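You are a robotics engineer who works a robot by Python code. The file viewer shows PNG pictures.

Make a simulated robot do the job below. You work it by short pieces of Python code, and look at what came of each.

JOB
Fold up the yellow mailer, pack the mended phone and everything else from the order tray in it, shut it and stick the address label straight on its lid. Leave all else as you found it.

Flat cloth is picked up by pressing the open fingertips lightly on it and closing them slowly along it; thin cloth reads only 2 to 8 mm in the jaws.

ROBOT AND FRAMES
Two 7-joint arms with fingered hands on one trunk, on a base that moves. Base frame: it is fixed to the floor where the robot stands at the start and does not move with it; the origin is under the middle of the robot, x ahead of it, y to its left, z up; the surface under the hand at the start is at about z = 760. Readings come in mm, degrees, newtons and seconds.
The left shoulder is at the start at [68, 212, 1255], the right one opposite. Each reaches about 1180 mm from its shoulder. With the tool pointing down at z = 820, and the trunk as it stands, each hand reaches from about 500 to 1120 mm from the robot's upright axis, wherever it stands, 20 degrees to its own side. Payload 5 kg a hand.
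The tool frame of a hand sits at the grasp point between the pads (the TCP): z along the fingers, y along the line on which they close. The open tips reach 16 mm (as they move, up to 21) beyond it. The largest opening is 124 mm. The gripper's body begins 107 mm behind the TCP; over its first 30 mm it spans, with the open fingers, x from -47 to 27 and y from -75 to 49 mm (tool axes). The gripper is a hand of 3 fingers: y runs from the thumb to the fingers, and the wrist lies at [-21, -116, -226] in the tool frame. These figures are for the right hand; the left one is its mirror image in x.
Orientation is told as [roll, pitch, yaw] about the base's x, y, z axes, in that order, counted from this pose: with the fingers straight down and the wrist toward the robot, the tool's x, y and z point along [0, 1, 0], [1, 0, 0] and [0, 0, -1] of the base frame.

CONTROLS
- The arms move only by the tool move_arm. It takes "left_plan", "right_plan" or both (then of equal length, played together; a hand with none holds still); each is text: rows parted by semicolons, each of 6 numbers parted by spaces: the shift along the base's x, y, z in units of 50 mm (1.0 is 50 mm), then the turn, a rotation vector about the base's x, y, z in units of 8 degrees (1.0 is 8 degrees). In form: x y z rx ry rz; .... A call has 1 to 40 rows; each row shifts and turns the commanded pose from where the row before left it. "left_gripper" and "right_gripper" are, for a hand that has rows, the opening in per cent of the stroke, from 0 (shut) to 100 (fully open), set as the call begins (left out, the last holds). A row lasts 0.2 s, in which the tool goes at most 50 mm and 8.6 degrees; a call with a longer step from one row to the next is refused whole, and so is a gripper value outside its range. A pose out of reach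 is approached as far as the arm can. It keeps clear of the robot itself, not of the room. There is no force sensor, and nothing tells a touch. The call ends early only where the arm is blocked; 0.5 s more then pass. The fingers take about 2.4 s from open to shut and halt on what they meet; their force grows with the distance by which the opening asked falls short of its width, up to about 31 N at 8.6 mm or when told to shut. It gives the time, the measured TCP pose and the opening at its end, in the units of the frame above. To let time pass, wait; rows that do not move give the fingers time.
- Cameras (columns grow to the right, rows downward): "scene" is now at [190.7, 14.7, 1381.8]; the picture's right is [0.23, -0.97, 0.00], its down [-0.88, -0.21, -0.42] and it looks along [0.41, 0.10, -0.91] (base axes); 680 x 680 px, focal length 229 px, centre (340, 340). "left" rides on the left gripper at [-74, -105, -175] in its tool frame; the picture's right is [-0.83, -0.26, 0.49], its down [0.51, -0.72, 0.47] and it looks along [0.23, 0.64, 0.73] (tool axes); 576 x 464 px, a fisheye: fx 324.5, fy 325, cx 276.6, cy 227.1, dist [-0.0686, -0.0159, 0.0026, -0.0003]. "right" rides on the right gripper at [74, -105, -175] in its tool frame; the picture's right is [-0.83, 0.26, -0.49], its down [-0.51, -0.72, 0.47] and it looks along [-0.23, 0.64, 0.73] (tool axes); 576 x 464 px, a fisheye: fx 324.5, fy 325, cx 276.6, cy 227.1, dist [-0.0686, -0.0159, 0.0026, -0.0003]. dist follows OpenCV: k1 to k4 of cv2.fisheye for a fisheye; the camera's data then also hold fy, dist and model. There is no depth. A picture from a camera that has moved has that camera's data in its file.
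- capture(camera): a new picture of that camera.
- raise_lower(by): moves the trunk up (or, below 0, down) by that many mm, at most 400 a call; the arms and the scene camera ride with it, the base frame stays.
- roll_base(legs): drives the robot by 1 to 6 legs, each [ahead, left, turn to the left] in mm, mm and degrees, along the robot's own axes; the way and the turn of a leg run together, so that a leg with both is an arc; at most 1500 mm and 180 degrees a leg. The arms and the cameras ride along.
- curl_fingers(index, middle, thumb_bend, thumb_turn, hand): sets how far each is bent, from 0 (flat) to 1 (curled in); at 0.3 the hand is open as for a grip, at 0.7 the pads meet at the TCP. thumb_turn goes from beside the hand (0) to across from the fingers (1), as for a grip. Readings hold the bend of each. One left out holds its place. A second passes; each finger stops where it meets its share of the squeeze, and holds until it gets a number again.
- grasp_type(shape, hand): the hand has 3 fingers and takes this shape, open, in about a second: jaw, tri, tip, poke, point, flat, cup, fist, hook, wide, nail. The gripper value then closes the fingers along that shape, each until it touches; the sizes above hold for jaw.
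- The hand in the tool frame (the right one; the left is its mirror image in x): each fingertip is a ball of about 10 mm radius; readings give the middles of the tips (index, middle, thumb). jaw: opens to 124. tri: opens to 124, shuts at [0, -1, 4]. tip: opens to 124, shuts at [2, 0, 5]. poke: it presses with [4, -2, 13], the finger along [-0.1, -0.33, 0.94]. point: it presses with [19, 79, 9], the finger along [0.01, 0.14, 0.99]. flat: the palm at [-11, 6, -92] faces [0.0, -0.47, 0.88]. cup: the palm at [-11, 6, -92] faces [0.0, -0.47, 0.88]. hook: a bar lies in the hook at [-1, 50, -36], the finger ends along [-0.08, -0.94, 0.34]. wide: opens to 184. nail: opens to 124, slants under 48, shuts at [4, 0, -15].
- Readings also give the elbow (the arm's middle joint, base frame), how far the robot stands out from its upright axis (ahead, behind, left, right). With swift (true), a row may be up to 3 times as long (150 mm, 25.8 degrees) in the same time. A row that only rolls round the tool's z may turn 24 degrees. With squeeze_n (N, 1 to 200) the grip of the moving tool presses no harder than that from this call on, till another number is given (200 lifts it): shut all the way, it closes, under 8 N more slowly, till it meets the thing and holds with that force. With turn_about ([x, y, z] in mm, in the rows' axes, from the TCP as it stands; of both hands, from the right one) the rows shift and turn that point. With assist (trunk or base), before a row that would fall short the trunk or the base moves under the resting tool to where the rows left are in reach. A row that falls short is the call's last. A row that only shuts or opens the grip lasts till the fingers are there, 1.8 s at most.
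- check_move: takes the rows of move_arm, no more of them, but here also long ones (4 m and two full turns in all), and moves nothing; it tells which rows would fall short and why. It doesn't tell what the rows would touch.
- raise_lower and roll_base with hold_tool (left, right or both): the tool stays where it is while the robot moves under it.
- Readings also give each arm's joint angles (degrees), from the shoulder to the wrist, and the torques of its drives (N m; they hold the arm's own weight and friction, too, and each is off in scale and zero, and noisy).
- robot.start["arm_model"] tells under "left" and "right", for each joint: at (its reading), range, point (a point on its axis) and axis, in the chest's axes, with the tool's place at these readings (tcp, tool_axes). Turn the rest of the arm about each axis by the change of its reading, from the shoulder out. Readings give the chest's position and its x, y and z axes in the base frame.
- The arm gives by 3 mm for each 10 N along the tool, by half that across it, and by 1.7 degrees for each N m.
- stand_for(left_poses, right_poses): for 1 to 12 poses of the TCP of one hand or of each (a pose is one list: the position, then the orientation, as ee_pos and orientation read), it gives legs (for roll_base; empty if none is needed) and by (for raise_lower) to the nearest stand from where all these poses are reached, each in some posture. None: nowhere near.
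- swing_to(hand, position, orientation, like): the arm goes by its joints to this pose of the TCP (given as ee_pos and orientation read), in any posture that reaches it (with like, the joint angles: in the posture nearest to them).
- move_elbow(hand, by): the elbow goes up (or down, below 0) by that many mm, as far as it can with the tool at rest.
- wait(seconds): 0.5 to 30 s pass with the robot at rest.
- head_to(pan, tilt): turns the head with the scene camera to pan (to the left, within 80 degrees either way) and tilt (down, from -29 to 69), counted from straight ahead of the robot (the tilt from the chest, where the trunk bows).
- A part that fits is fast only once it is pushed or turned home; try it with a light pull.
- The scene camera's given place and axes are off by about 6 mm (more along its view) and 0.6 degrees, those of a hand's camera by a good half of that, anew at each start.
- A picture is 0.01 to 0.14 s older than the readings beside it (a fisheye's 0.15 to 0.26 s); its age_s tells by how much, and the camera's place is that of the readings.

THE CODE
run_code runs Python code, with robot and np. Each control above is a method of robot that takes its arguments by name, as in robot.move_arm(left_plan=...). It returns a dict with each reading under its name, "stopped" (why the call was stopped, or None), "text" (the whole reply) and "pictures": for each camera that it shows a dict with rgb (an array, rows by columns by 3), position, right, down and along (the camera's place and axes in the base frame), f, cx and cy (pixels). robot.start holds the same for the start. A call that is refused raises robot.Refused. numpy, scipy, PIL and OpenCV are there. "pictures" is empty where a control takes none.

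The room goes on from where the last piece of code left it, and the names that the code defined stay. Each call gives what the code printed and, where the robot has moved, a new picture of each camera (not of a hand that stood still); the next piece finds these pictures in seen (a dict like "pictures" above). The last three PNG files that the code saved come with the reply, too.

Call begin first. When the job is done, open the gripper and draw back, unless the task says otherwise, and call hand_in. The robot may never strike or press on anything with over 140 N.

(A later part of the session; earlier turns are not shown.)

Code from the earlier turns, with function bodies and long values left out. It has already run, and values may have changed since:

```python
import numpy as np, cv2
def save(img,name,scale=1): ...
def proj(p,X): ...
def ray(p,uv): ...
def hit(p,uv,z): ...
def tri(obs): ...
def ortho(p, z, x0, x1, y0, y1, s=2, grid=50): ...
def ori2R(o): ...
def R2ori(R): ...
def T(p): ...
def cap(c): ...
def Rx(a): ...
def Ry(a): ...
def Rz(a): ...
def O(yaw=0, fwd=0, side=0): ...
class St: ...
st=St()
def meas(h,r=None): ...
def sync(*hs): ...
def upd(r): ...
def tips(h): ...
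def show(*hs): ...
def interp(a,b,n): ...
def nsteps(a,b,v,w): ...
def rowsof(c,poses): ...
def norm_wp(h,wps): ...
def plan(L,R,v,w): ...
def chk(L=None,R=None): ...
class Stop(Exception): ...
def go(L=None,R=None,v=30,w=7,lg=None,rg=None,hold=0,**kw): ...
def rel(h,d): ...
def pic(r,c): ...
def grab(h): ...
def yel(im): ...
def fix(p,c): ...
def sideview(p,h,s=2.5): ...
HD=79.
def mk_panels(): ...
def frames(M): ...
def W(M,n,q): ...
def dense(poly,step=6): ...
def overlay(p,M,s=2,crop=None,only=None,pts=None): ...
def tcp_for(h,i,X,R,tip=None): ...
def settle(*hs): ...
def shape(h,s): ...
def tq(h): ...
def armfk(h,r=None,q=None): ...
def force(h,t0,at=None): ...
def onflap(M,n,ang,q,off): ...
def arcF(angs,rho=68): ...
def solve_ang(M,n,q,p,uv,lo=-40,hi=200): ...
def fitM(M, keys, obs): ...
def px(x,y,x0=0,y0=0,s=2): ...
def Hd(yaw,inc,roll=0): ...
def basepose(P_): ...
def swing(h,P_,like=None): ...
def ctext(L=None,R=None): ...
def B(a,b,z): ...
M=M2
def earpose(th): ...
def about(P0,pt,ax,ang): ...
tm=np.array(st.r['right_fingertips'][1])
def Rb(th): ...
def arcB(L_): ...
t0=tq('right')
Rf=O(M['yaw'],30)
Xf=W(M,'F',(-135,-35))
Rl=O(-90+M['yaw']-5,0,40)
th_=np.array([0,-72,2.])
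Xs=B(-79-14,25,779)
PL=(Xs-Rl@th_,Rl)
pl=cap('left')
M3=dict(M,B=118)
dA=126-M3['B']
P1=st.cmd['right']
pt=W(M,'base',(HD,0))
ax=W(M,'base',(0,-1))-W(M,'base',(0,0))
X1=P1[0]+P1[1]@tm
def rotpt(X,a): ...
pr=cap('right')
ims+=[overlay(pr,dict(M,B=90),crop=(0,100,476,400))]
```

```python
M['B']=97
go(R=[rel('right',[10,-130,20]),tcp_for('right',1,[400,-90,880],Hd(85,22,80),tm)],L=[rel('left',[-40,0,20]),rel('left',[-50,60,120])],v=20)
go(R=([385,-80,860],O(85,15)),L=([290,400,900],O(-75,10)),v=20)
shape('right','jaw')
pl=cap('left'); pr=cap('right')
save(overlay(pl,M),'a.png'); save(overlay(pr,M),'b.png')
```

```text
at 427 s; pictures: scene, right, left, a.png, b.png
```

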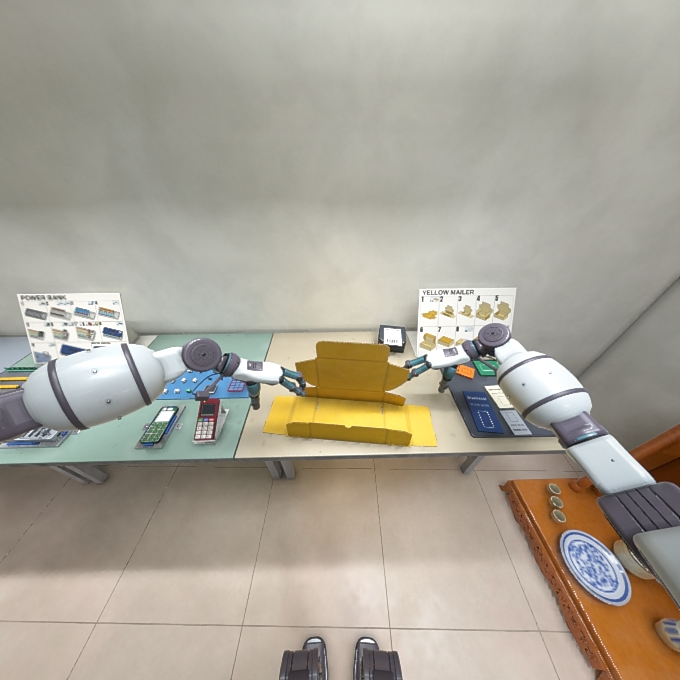

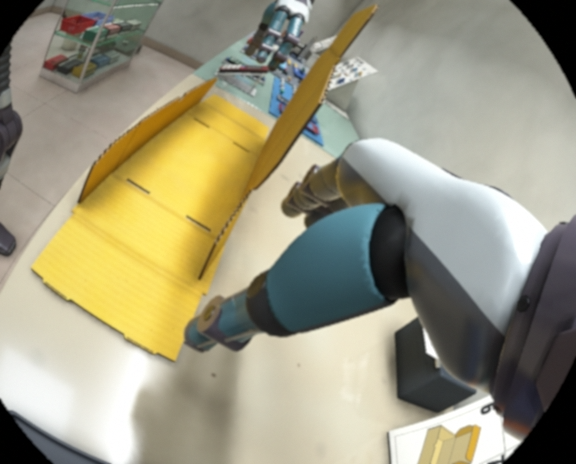

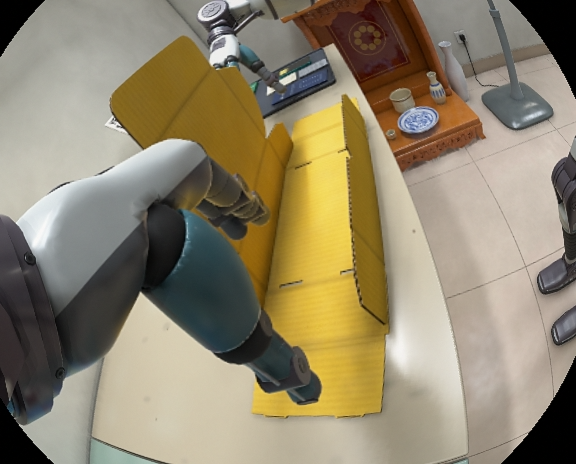

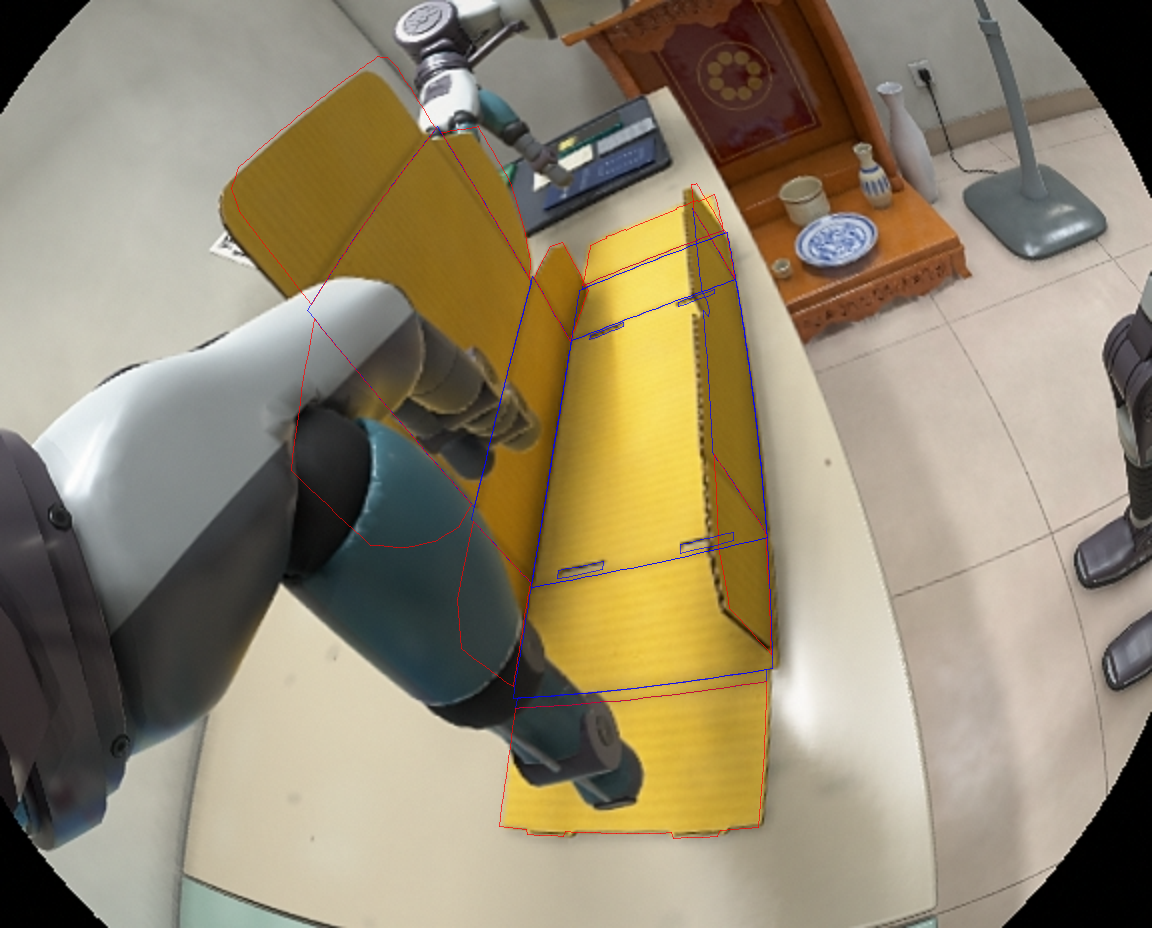

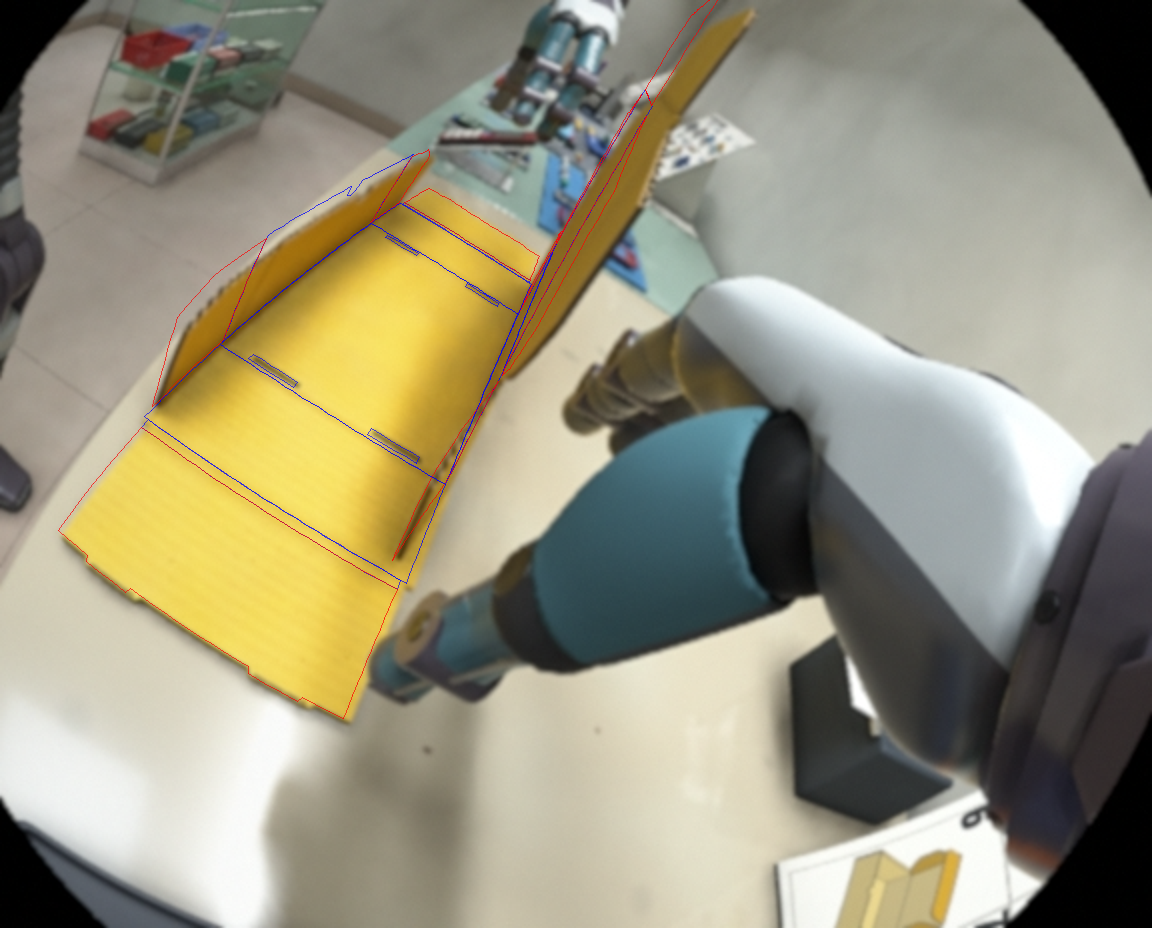

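```python
def wallobs(pr,ptsF,ptsB):
    pass
M.update(F=97.5,B=95)
go(L=[([215,330,930],O(-40,0)),(B(-45,25,930),O(M['yaw'],0))],v=20)
shape('left','wide')
go(L=rel('left',[0,0,0]),lg=45,hold=3)
go(L=[(B(-10,25,900),None),(B(-2,25,808),None)],v=15,hold=1); print(st.r['left_fingertips'])
ims=[]
go(L=rel('left',[0,0,0]),lg=80,hold=5); print(st.r['left_fingertips'])
ims.append(overlay(cap('right'),dict(M,F=75,B=75),crop=(50,0,430,320)))
go(L=rel('left',[0,0,0]),lg=50,hold=5); print(st.r['left_fingertips'])
ims.append(overlay(cap('right'),dict(M,F=90,B=90),crop=(50,0,430,320)))
save(np.hstack(ims),'a.png')
```

```text
[[-9.5, 51.0, 5.1], [15.9, 50.1, 4.9], [0.1, -51.2, 2.8]]
[[-8.8, 82.8, -3.0], [14.8, 82.8, -1.6], [-1.3, -86.7, -7.9]]
[[-8.7, 55.4, 5.6], [14.9, 56.9, 4.2], [-0.9, -85.2, -5.8]]
at 448 s; pictures: scene, right, left, a.png
```

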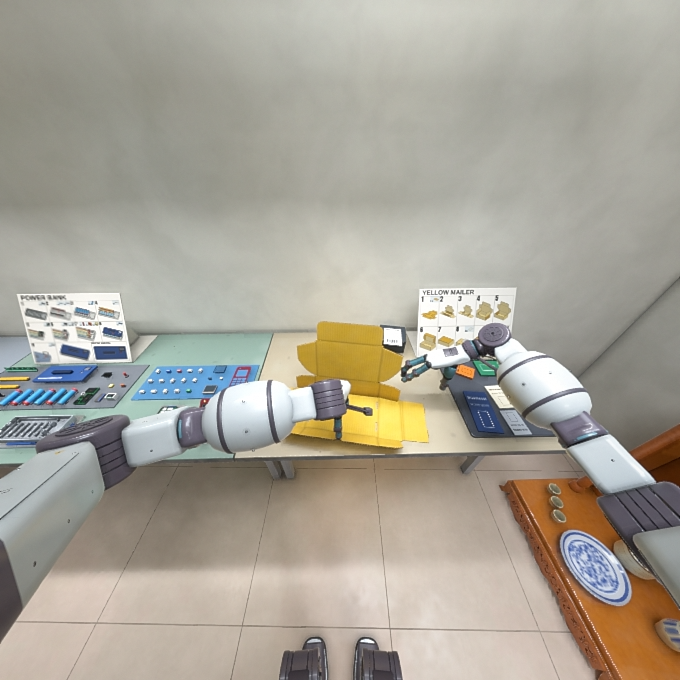

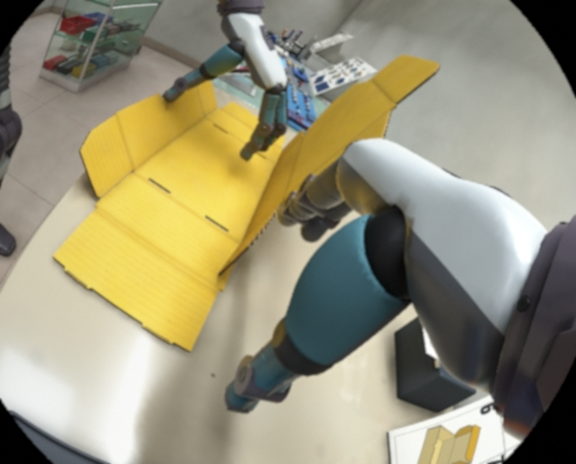

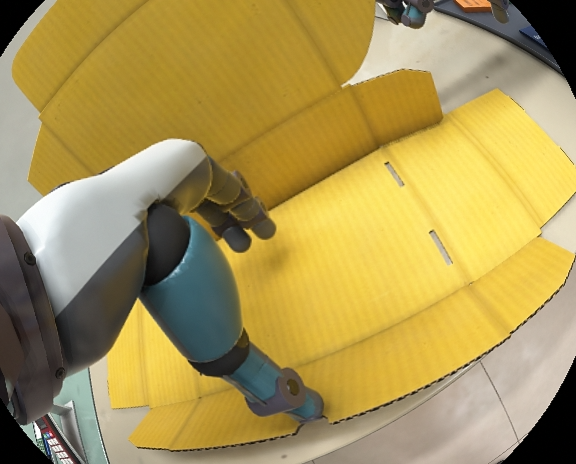

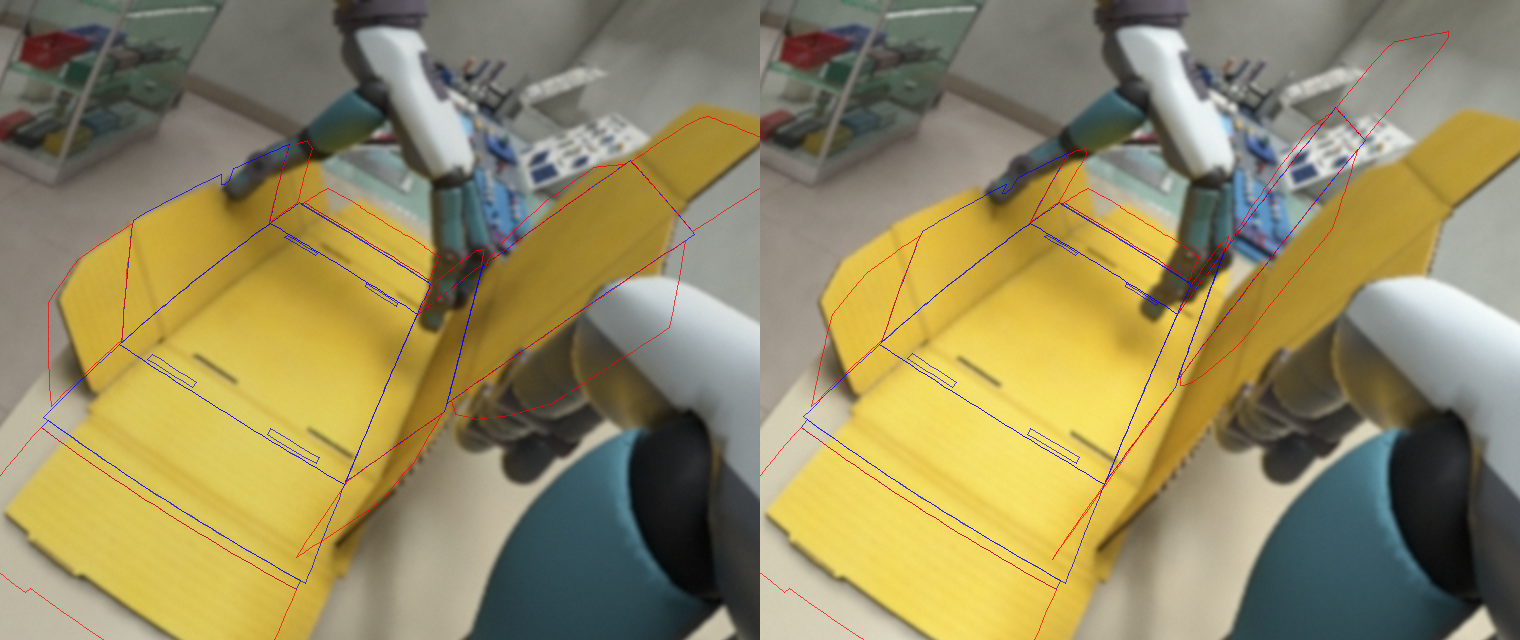

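```python
go(L=rel('left',[3,0,25]),v=6,hold=3); print(st.r['left_fingertips'])
go(L=rel('left',[-20,0,90]),v=15,hold=3); print(st.r['left_fingertips'])
shape('left','jaw')
go(R=([375,-100,860],O(85,15)),v=15)
pl=cap('left'); pr=cap('right')
M.update(u=322,v=195,F=80,B=87)
save(overlay(pl,M),'a.png'); save(overlay(pr,M,crop=(0,0,450,400)),'b.png')
```

```text
[[-8.6, 55.6, 4.6], [15.5, 56.7, 5.5], [-0.2, -79.8, -2.2]]
[[-8.9, 55.6, 4.6], [15.7, 55.4, 5.2], [-0.2, -55.4, 3.8]]
at 456 s; pictures: scene, right, left, a.png, b.png
```

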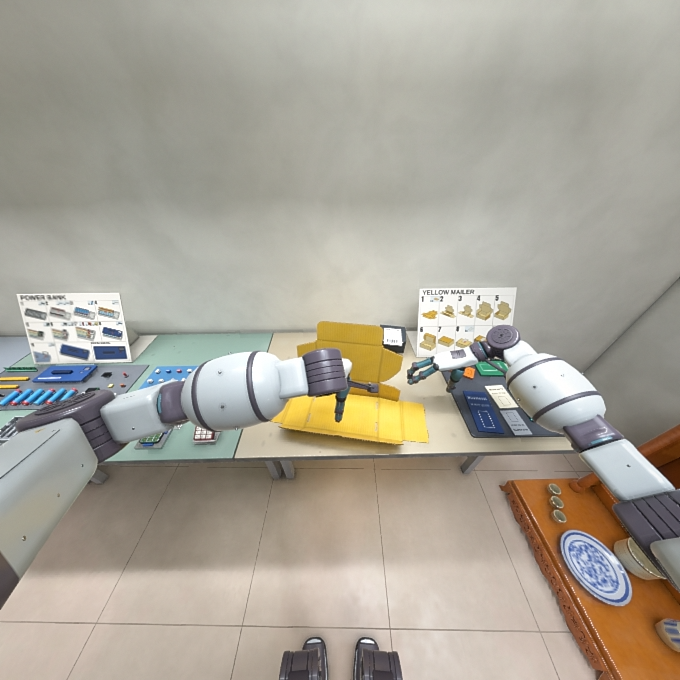

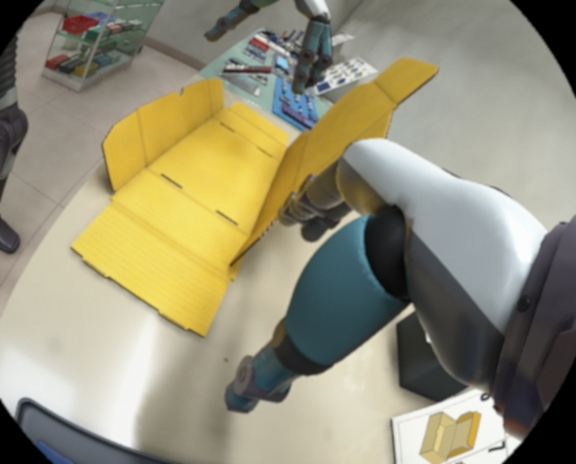

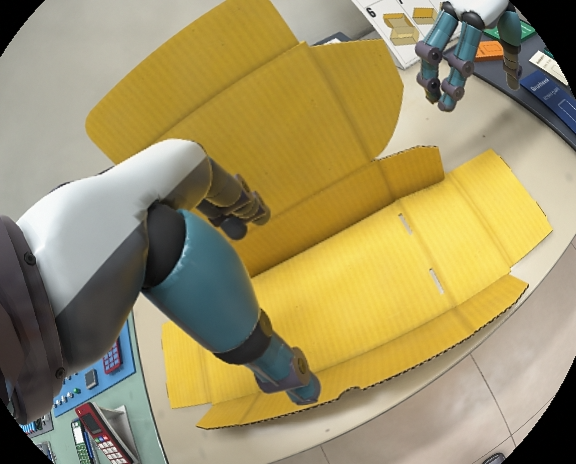

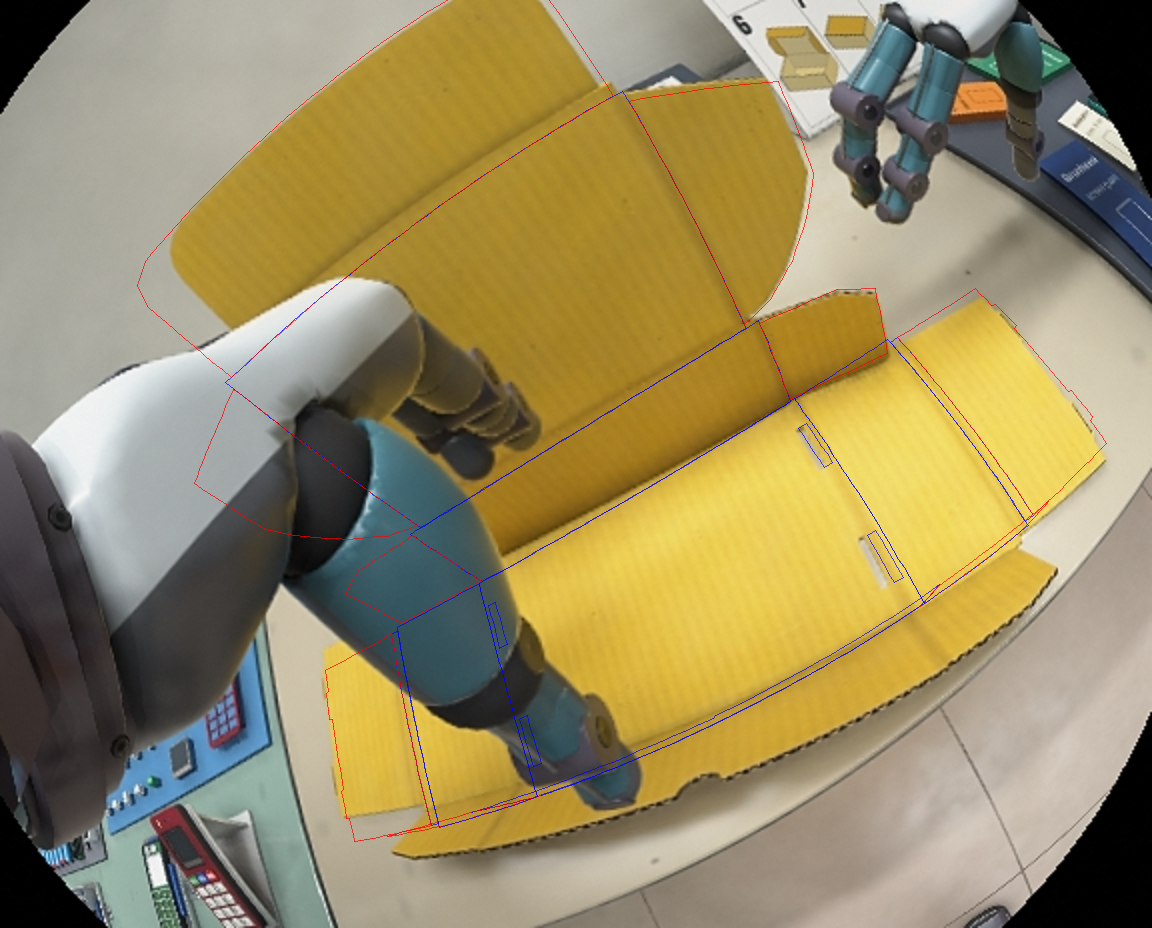

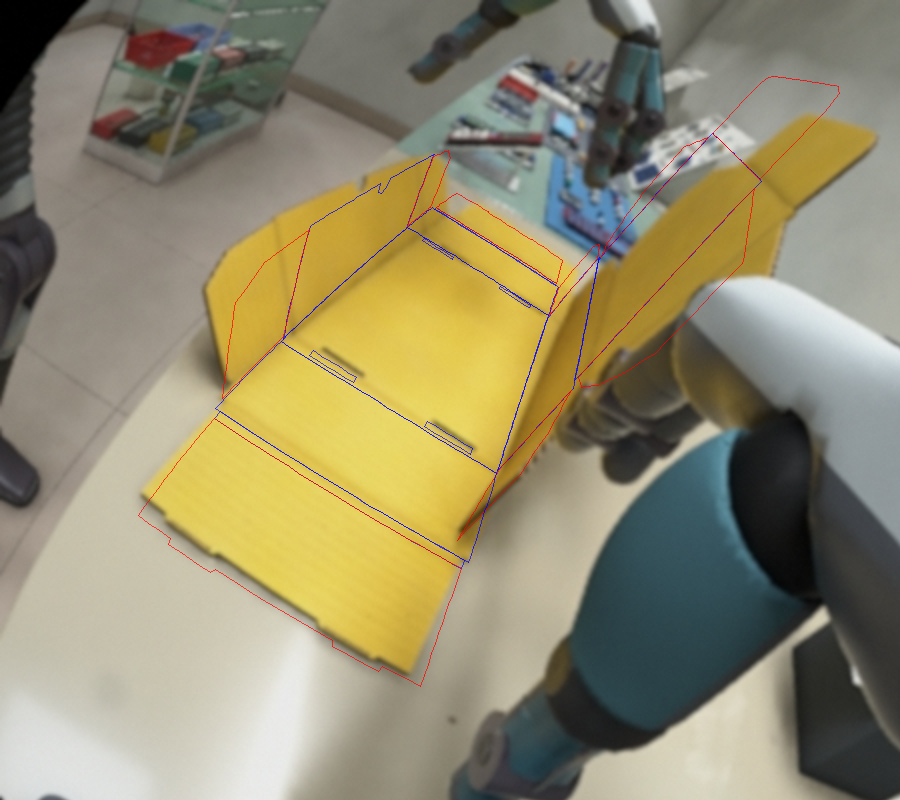

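```python
M.update(F=67,B=82)
fitM(M,['u','v','yaw','F','B','eBR'],[(pr,'base',(-59,-117),px(322,350)),(pr,'base',(-26,-117),px(363,374)),(pr,'base',(26,-117),px(432,421)),(pr,'base',(59,-117),px(474,447)),(pr,'IR',(74,-284),px(411,673)),(pr,'IR',(-74,-284),px(142,494)),(pr,'eFR',(-140,-194),px(206,288)),(pr,'F',(-156,0),px(362,181)),(pr,'tuck',(379,-102),px(874,138)),(pr,'lid',(310,-109),px(794,212)),(pl,'IL',(-74,284),px(345,816)),(pl,'IR',(-74,-284),px(1106,458)),(pl,'base',(-59,-117),px(884,585)),(pl,'base',(59,-117),px(801,428)),(pl,'eFR',(-140,-194),px(1056,570)),(pl,'wR',(280,-180.5),px(772,80)),(pl,'eBR',(81,-194),px(887,356))])
shape('right','flat')
go(L=[(B(-40,40,930),O(-50,0)),(B(-5,20,900),O(-90+M['yaw'],0))],R=[([300,-100,900],O(60,20)),tcp_for('right',1,[150,40,880],Hd(30,15,0),tm)],v=20)
go(L=[(B(-5,20,800),None),(B(-5,20,781),None),(B(-5,20,768),None)],v=12,hold=1)
Rr=Hd(25,18,0)
def arcF(L_): return [tcp_for('right',1,onflap(M,'F',a,(-HD-62,-60),o),Rr,tm) for a,o in L_]
go(R=arcF([(60,-35),(67,-13)]),v=15); settle('right'); t0=tq('right')
go(R=arcF([(a,-11) for a in (75,85,95,100)]),v=6,hold=2); print(force('right',t0,tips('right')[1]))
ims=[overlay(cap('left'),dict(M,F=100),crop=(200,40,576,464))]
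go(R=arcF([(90,-11),(80,-11),(70,-13),(65,-25)]),v=6,hold=2)
pl=cap('left'); ims+=[overlay(pl,dict(M,F=80),crop=(200,40,576,464))]
save(np.hstack(ims),'a.png')
```

```text
{'u': 331.0, 'v': 199.5, 'yaw': -8.5, 'F': 54.5, 'B': 82.0, 'eBR': 8.5} res [-1.1 -0.8 -0.6  1.3 -0.6  0.6  0.6  2.2 -1.7  1.6 -2.  -0.2 -1.  -1.6 -1.3 -1.4  0.9 -1.9 -1.8 -0.4 -2.  -0.6 -1.   0.9  0.1  0.1 -1.6 -1.5 -0.4 -1.4 -5.3
 -2.8  0.2 -0.1]
[-3.4  1.  -1.5]
at 475 s; pictures: scene, right, left, a.png
```

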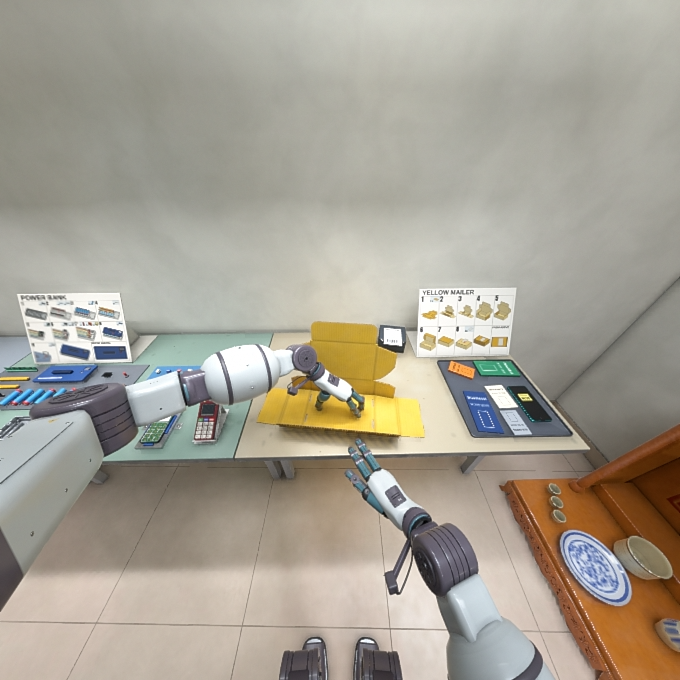

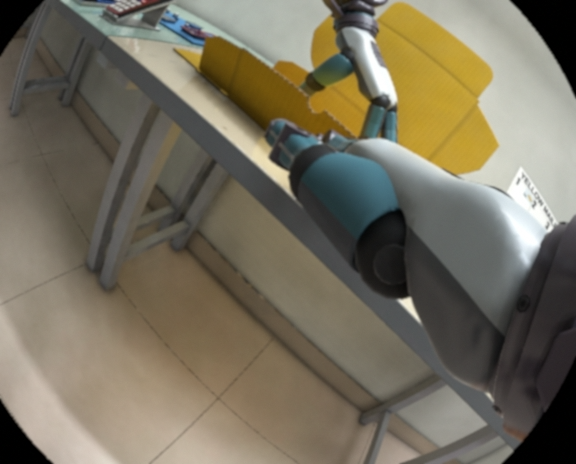

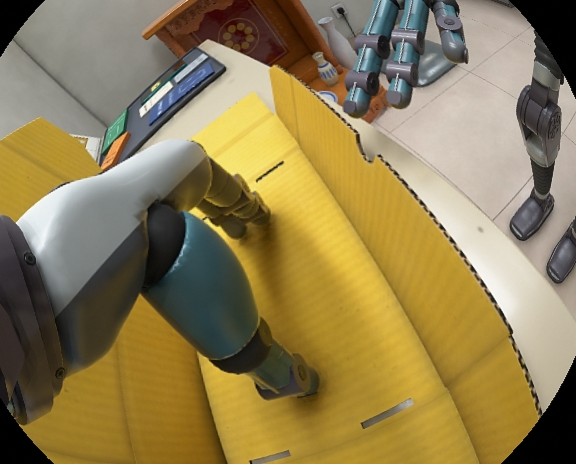

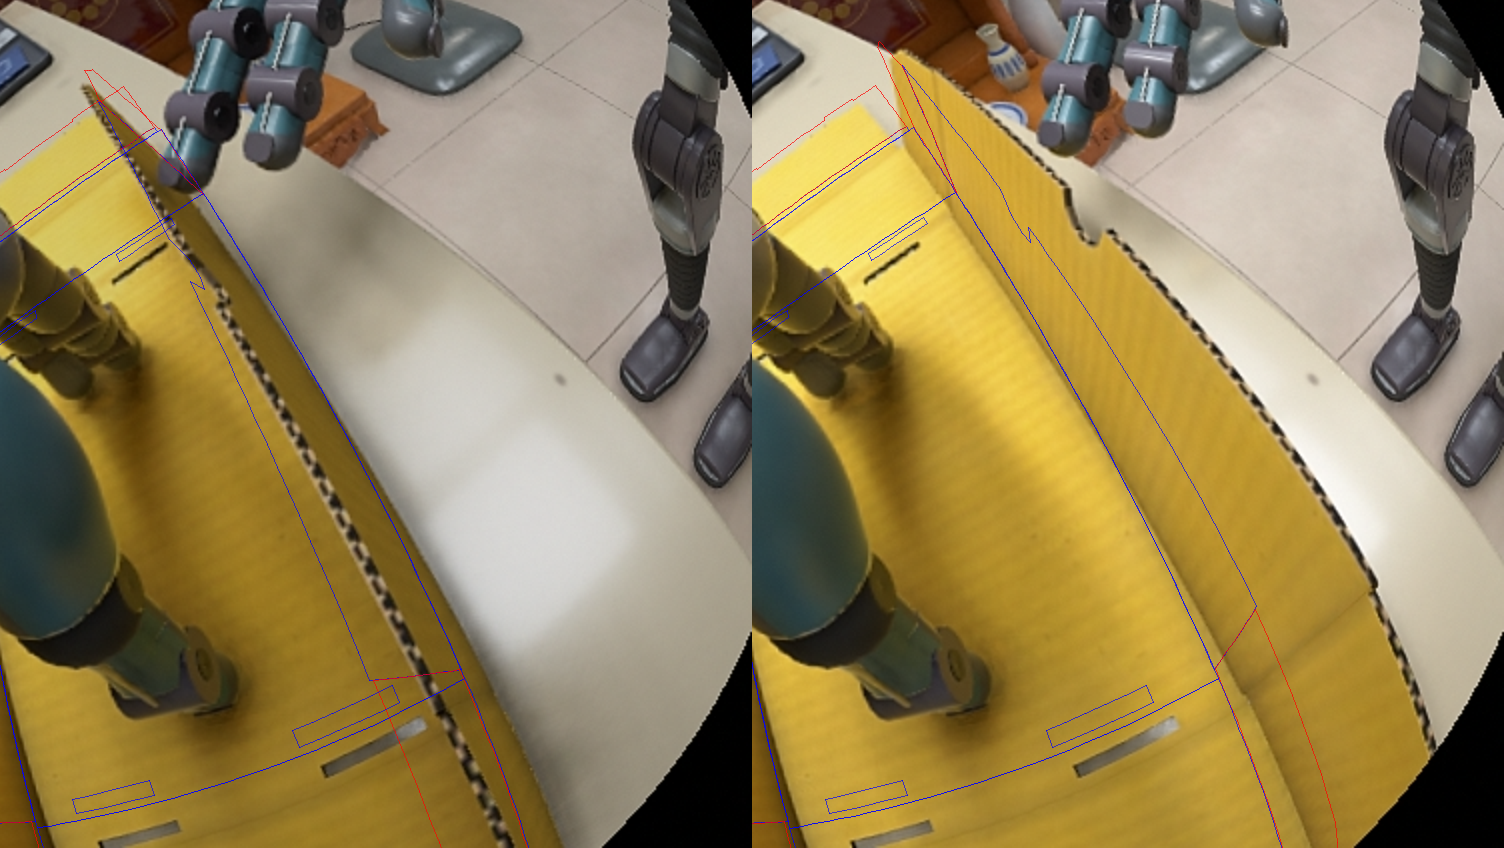

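```python
M['F']=63
fitM(M,['u','v','yaw','F'],[(pl,'base',(-59,-117),(284,162)),(pl,'base',(-26,-117),(256,180.5)),(pl,'base',(-59,117),(412,401)),(pl,'base',(-26,117),(362,425.5)),(pl,'base',(26,117),(290,453)),(pl,'base',(59,117),(250,462)),(pl,'F',(-156,10),(379,155)),(pl,'F',(-156,-10),(357,133))])
def arcF(L_): return [tcp_for('right',1,onflap(M,'F',a,(-HD-62,-60),o),Hd(25,18+max(0,a-90)*0.3,0),tm) for a,o in L_]
go(R=arcF([(a,-11) for a in (65,75,85,95,105,115,126)]),v=6,hold=2)
ims=[overlay(cap('left'),dict(M,F=124),crop=(200,40,576,464))]
go(R=arcF([(115,-11),(105,-11),(95,-11),(88,-13),(80,-30)]),v=6,hold=2)
pl=cap('left'); ims+=[overlay(pl,dict(M,F=90),crop=(200,40,576,464))]
save(np.hstack(ims),'a.png')
```

```text
{'u': 334.4, 'v': 214.5, 'yaw': -5.6, 'F': 65.8} res [ 0.1 -0.9  0.   0.4  0.8 -0.9  0.4 -0.1 -1.1 -0.2 -0.9  1.3 -1.7 -1.2  1.8  1.9]
at 484 s; pictures: scene, right, a.png
```

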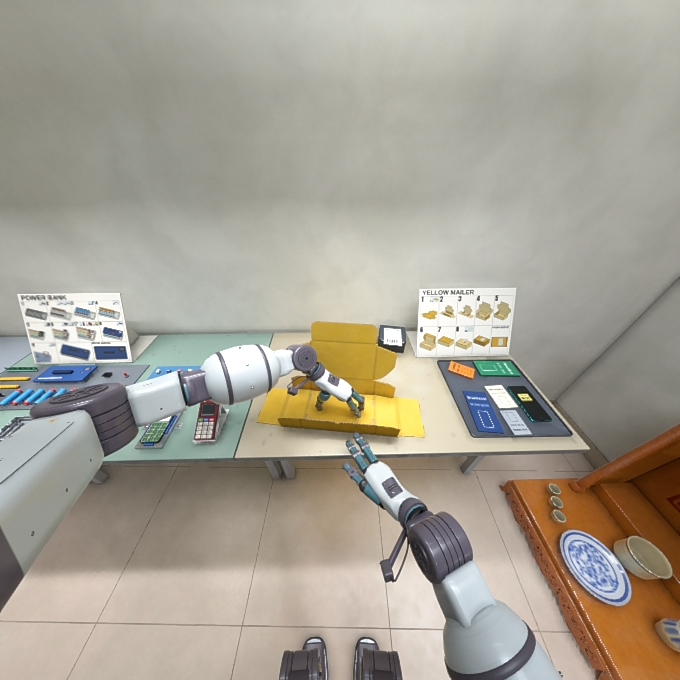

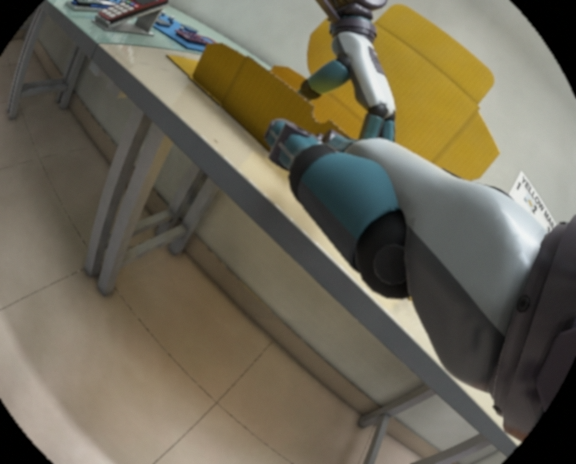

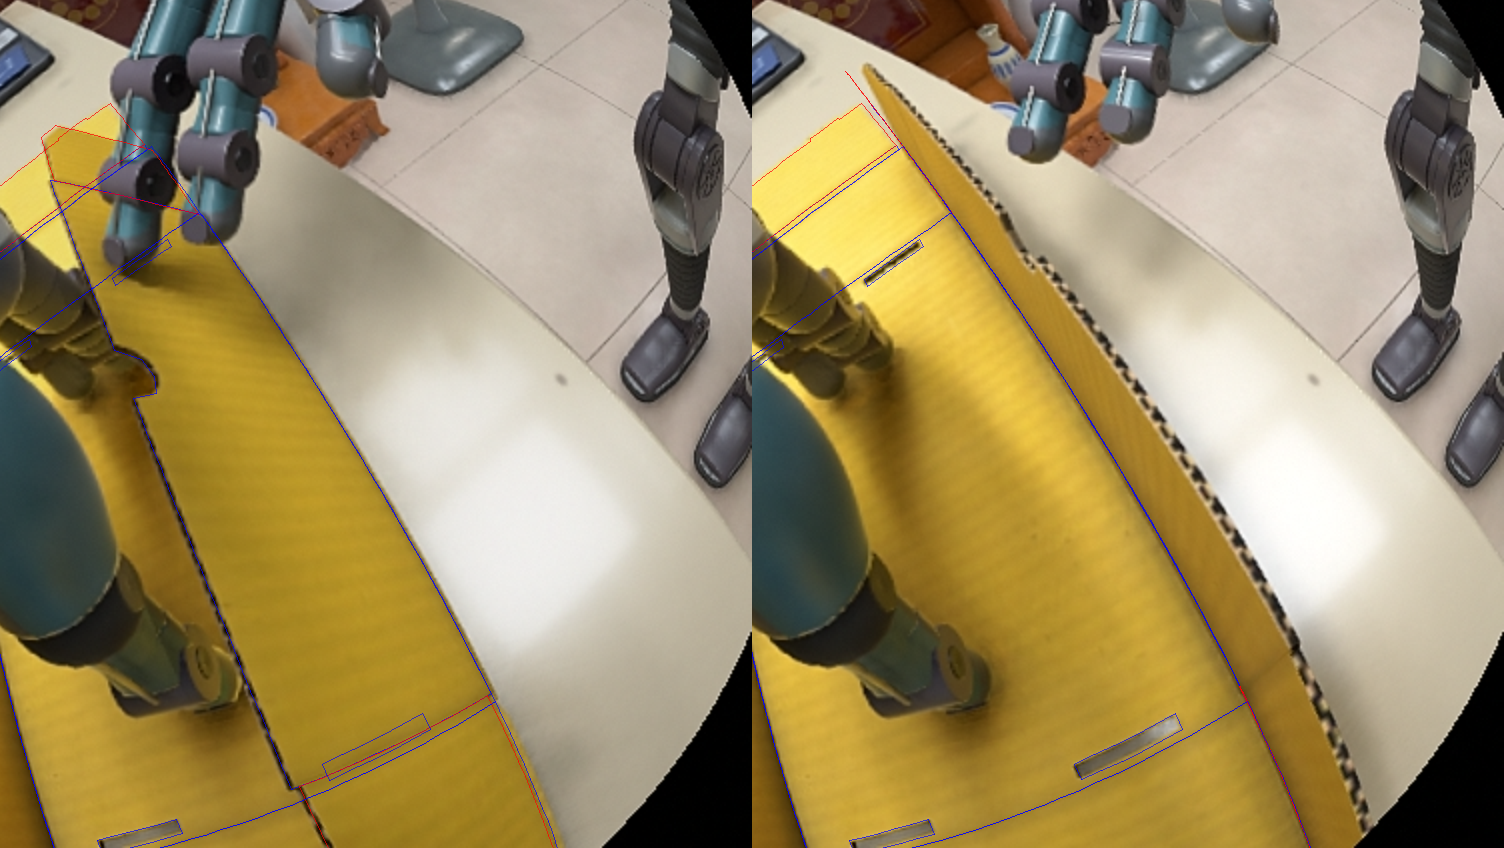

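```python
print(solve_ang(M,'F',(-156,10),pl,px(1042-752,259,200,40),60,120))
go(R=arcF([(a,-11) for a in (85,95,105,115,122,130)]),v=6,hold=8)
ims=[overlay(cap('left'),dict(M,F=128),crop=(200,40,576,464))]
go(R=arcF([(120,-11),(110,-11),(100,-11),(92,-11),(86,-13),(80,-30)]),v=4,hold=2)
pl=cap('left'); ims+=[overlay(pl,dict(M,F=90),crop=(200,40,576,464))]
save(np.hstack(ims),'a.png')
```

```text
(np.float64(81.0), np.float64(2.0))
at 497 s; pictures: scene, a.png
```

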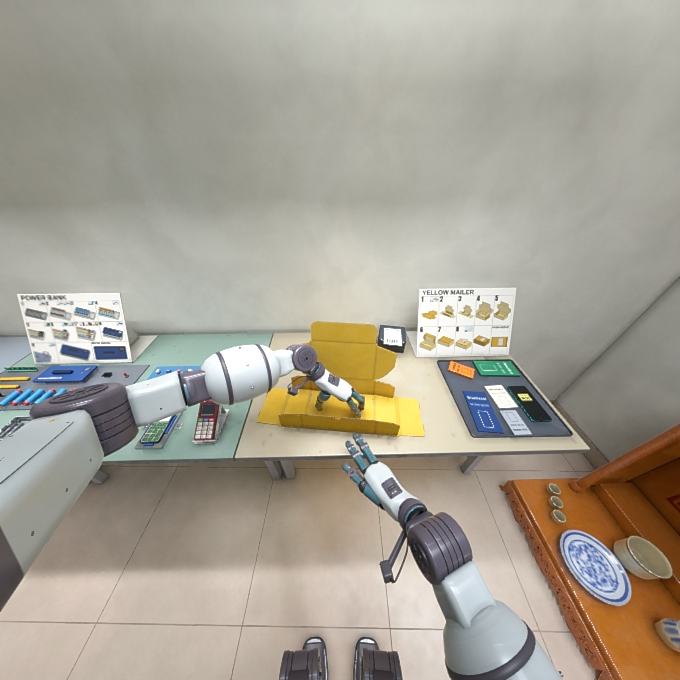

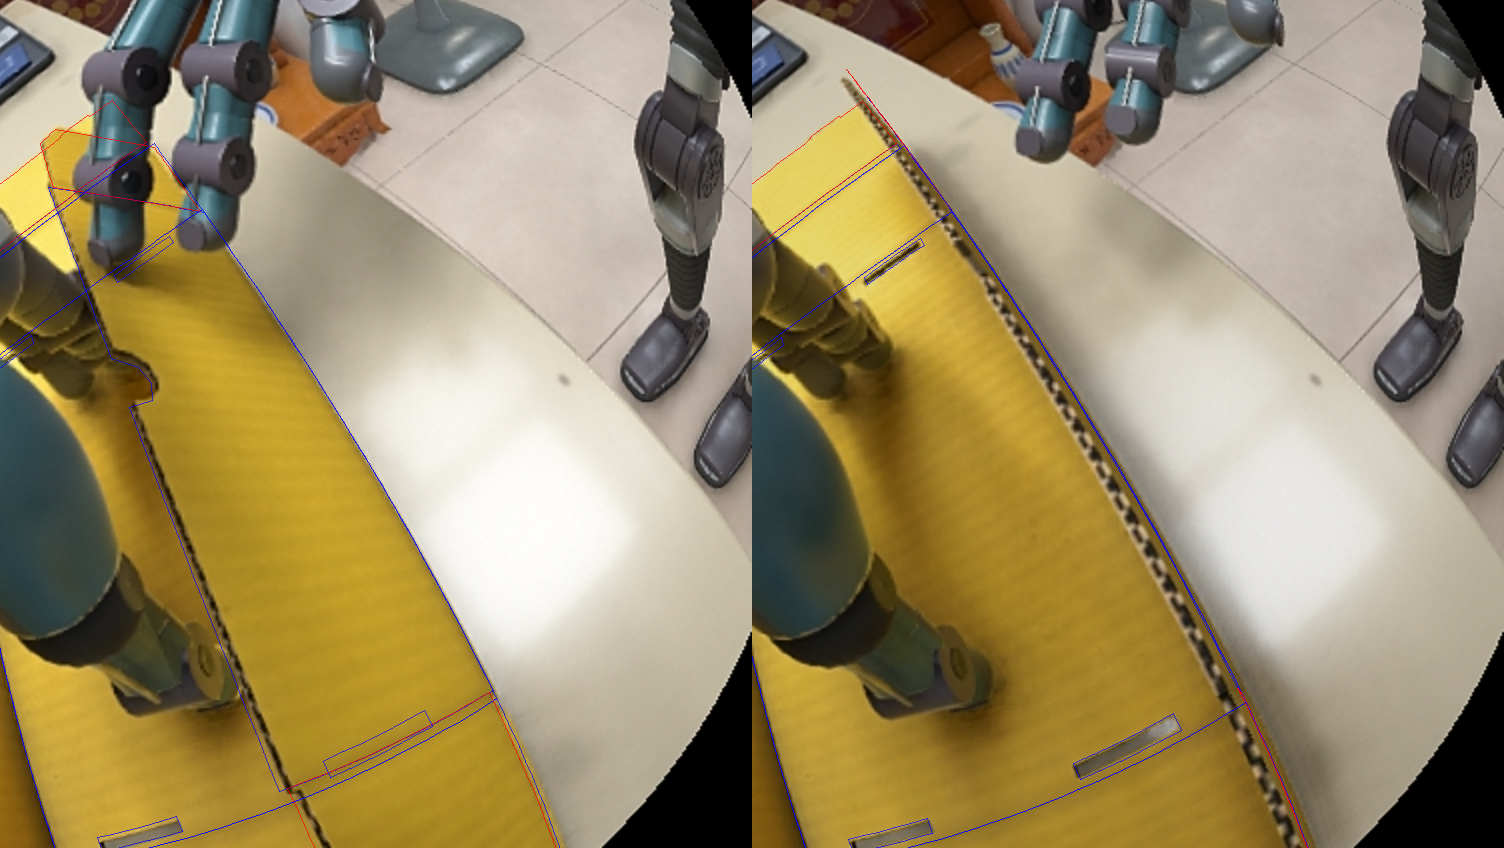

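```python
M['F']=92
def arcE(h,n,L_,ya,yb,inc=22,rho=62,ht=40):
    s=1 if n[-1]=='L' else -1; t=1 if n[1]=='B' else -1
    tip=np.array(st.r[h+'_fingertips'][1])
    return [tcp_for(h,1,onflap(M,n,a,(t*(HD+ht),s*(120+rho)),o),Hd(-s*(ya+(yb-ya)*np.clip(a/125,0,1))+M['yaw'],inc,-s*90),tip) for a,o in L_]
pre=arcE('right','eFR',[(0,-40)],45,95)[0]
ctext(R=[rel('right',[-30,-40,0]),pre]+arcE('right','eFR',[(a,-11) for a in (0,30,60,90,125)],45,95))
go(R=[rel('right',[-30,-40,0]),pre],v=15); settle('right')
go(R=arcE('right','eFR',[(a,-11) for a in (0,15,30,45,60,75,90,105,115,124)],45,95),v=7,hold=8)
ims=[overlay(cap('left'),dict(M,eFR=124),crop=(160,0,420,260),s=3)]
go(R=arcE('right','eFR',[(115,-11),(105,-11),(95,-11),(88,-13),(82,-35)],45,95),v=4,hold=2)
pl=cap('left'); ims+=[overlay(pl,dict(M,eFR=90),crop=(160,0,420,260),s=3)]
save(np.hstack(ims),'a.png')
```

```text
every row is in reach
at 514 s; pictures: scene, right, left, a.png
```

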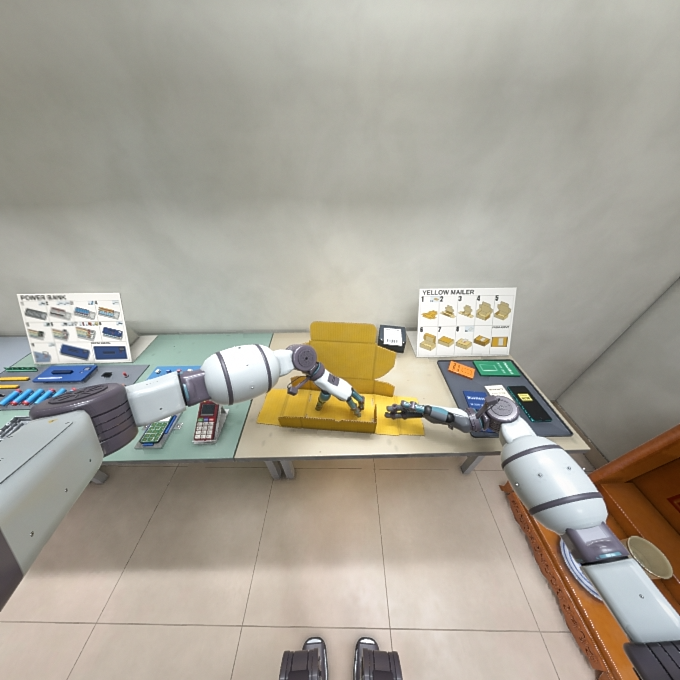

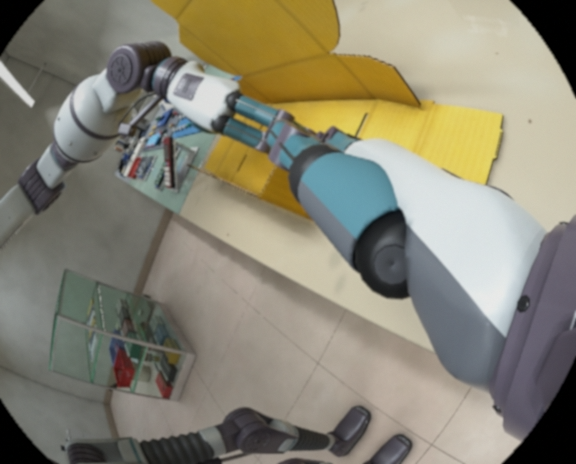

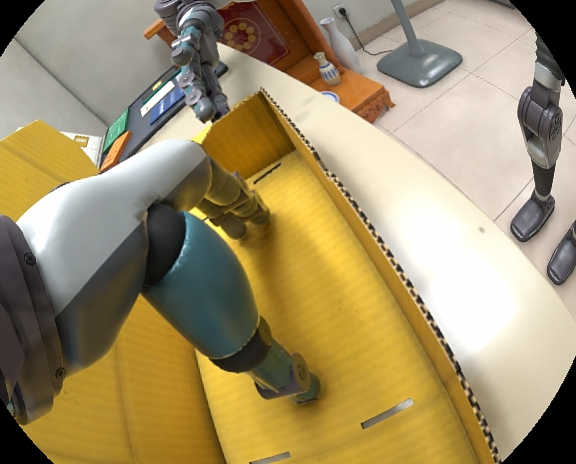

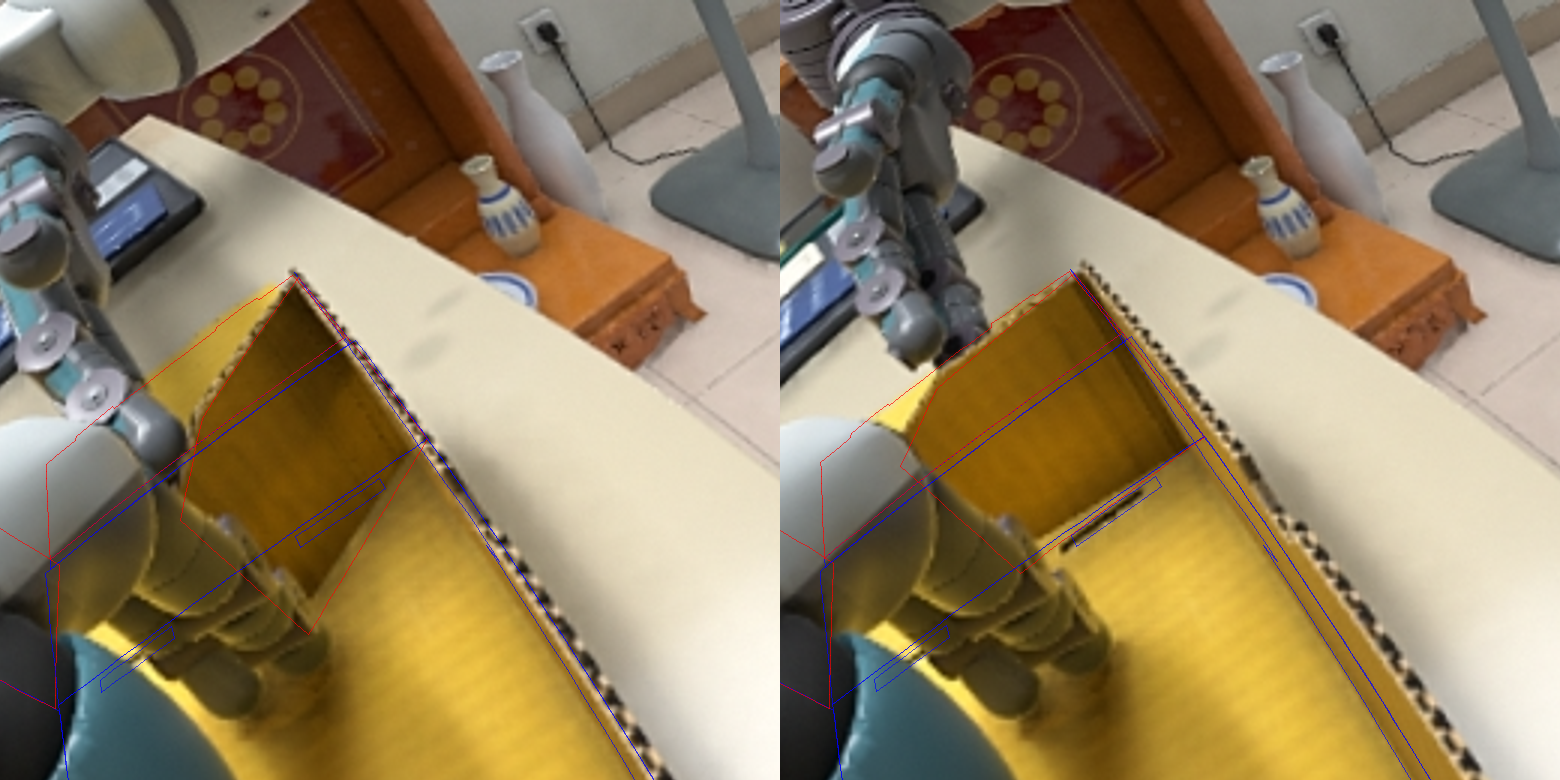

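```python
go(R=arcE('right','eFR',[(a,-11) for a in (88,100,110,120,129)],45,95),v=7,hold=8)
go(R=arcE('right','eFR',[(120,-11),(110,-11),(100,-11),(92,-12),(85,-40)],45,95),v=4,hold=2)
pl=cap('left'); save(overlay(pl,dict(M,eFR=90,F=89),crop=(160,0,420,260),s=3),'a.png')
M.update(eFR=91,F=89)
def Rb(th): return Hd(97+M['yaw'],18,150-(th-80)*0.45)
go(R=[rel('right',[0,-90,20]),tcp_for('right',1,onflap(M,'B',82,(141,-240),-25),Rb(82),tm)],v=15)
Rl=O(-90+M['yaw']-5,0,40)
Xs=B(-79-13,25,779)
PL=(Xs-Rl@th_,Rl)
go(L=[rel('left',[0,0,15]),rel('left',[-10,0,115]),(PL[0]+[-45,0,120],Rl)],v=15)
go(L=[(PL[0]+[-25,0,10],Rl),(PL[0]+[-10,0,0],Rl)],v=12); settle()
go(L=PL,v=4)
pr=cap('right'); save(overlay(pr,M),'b.png')
```

```text
at 537 s; pictures: scene, right, left, a.png, b.png
```

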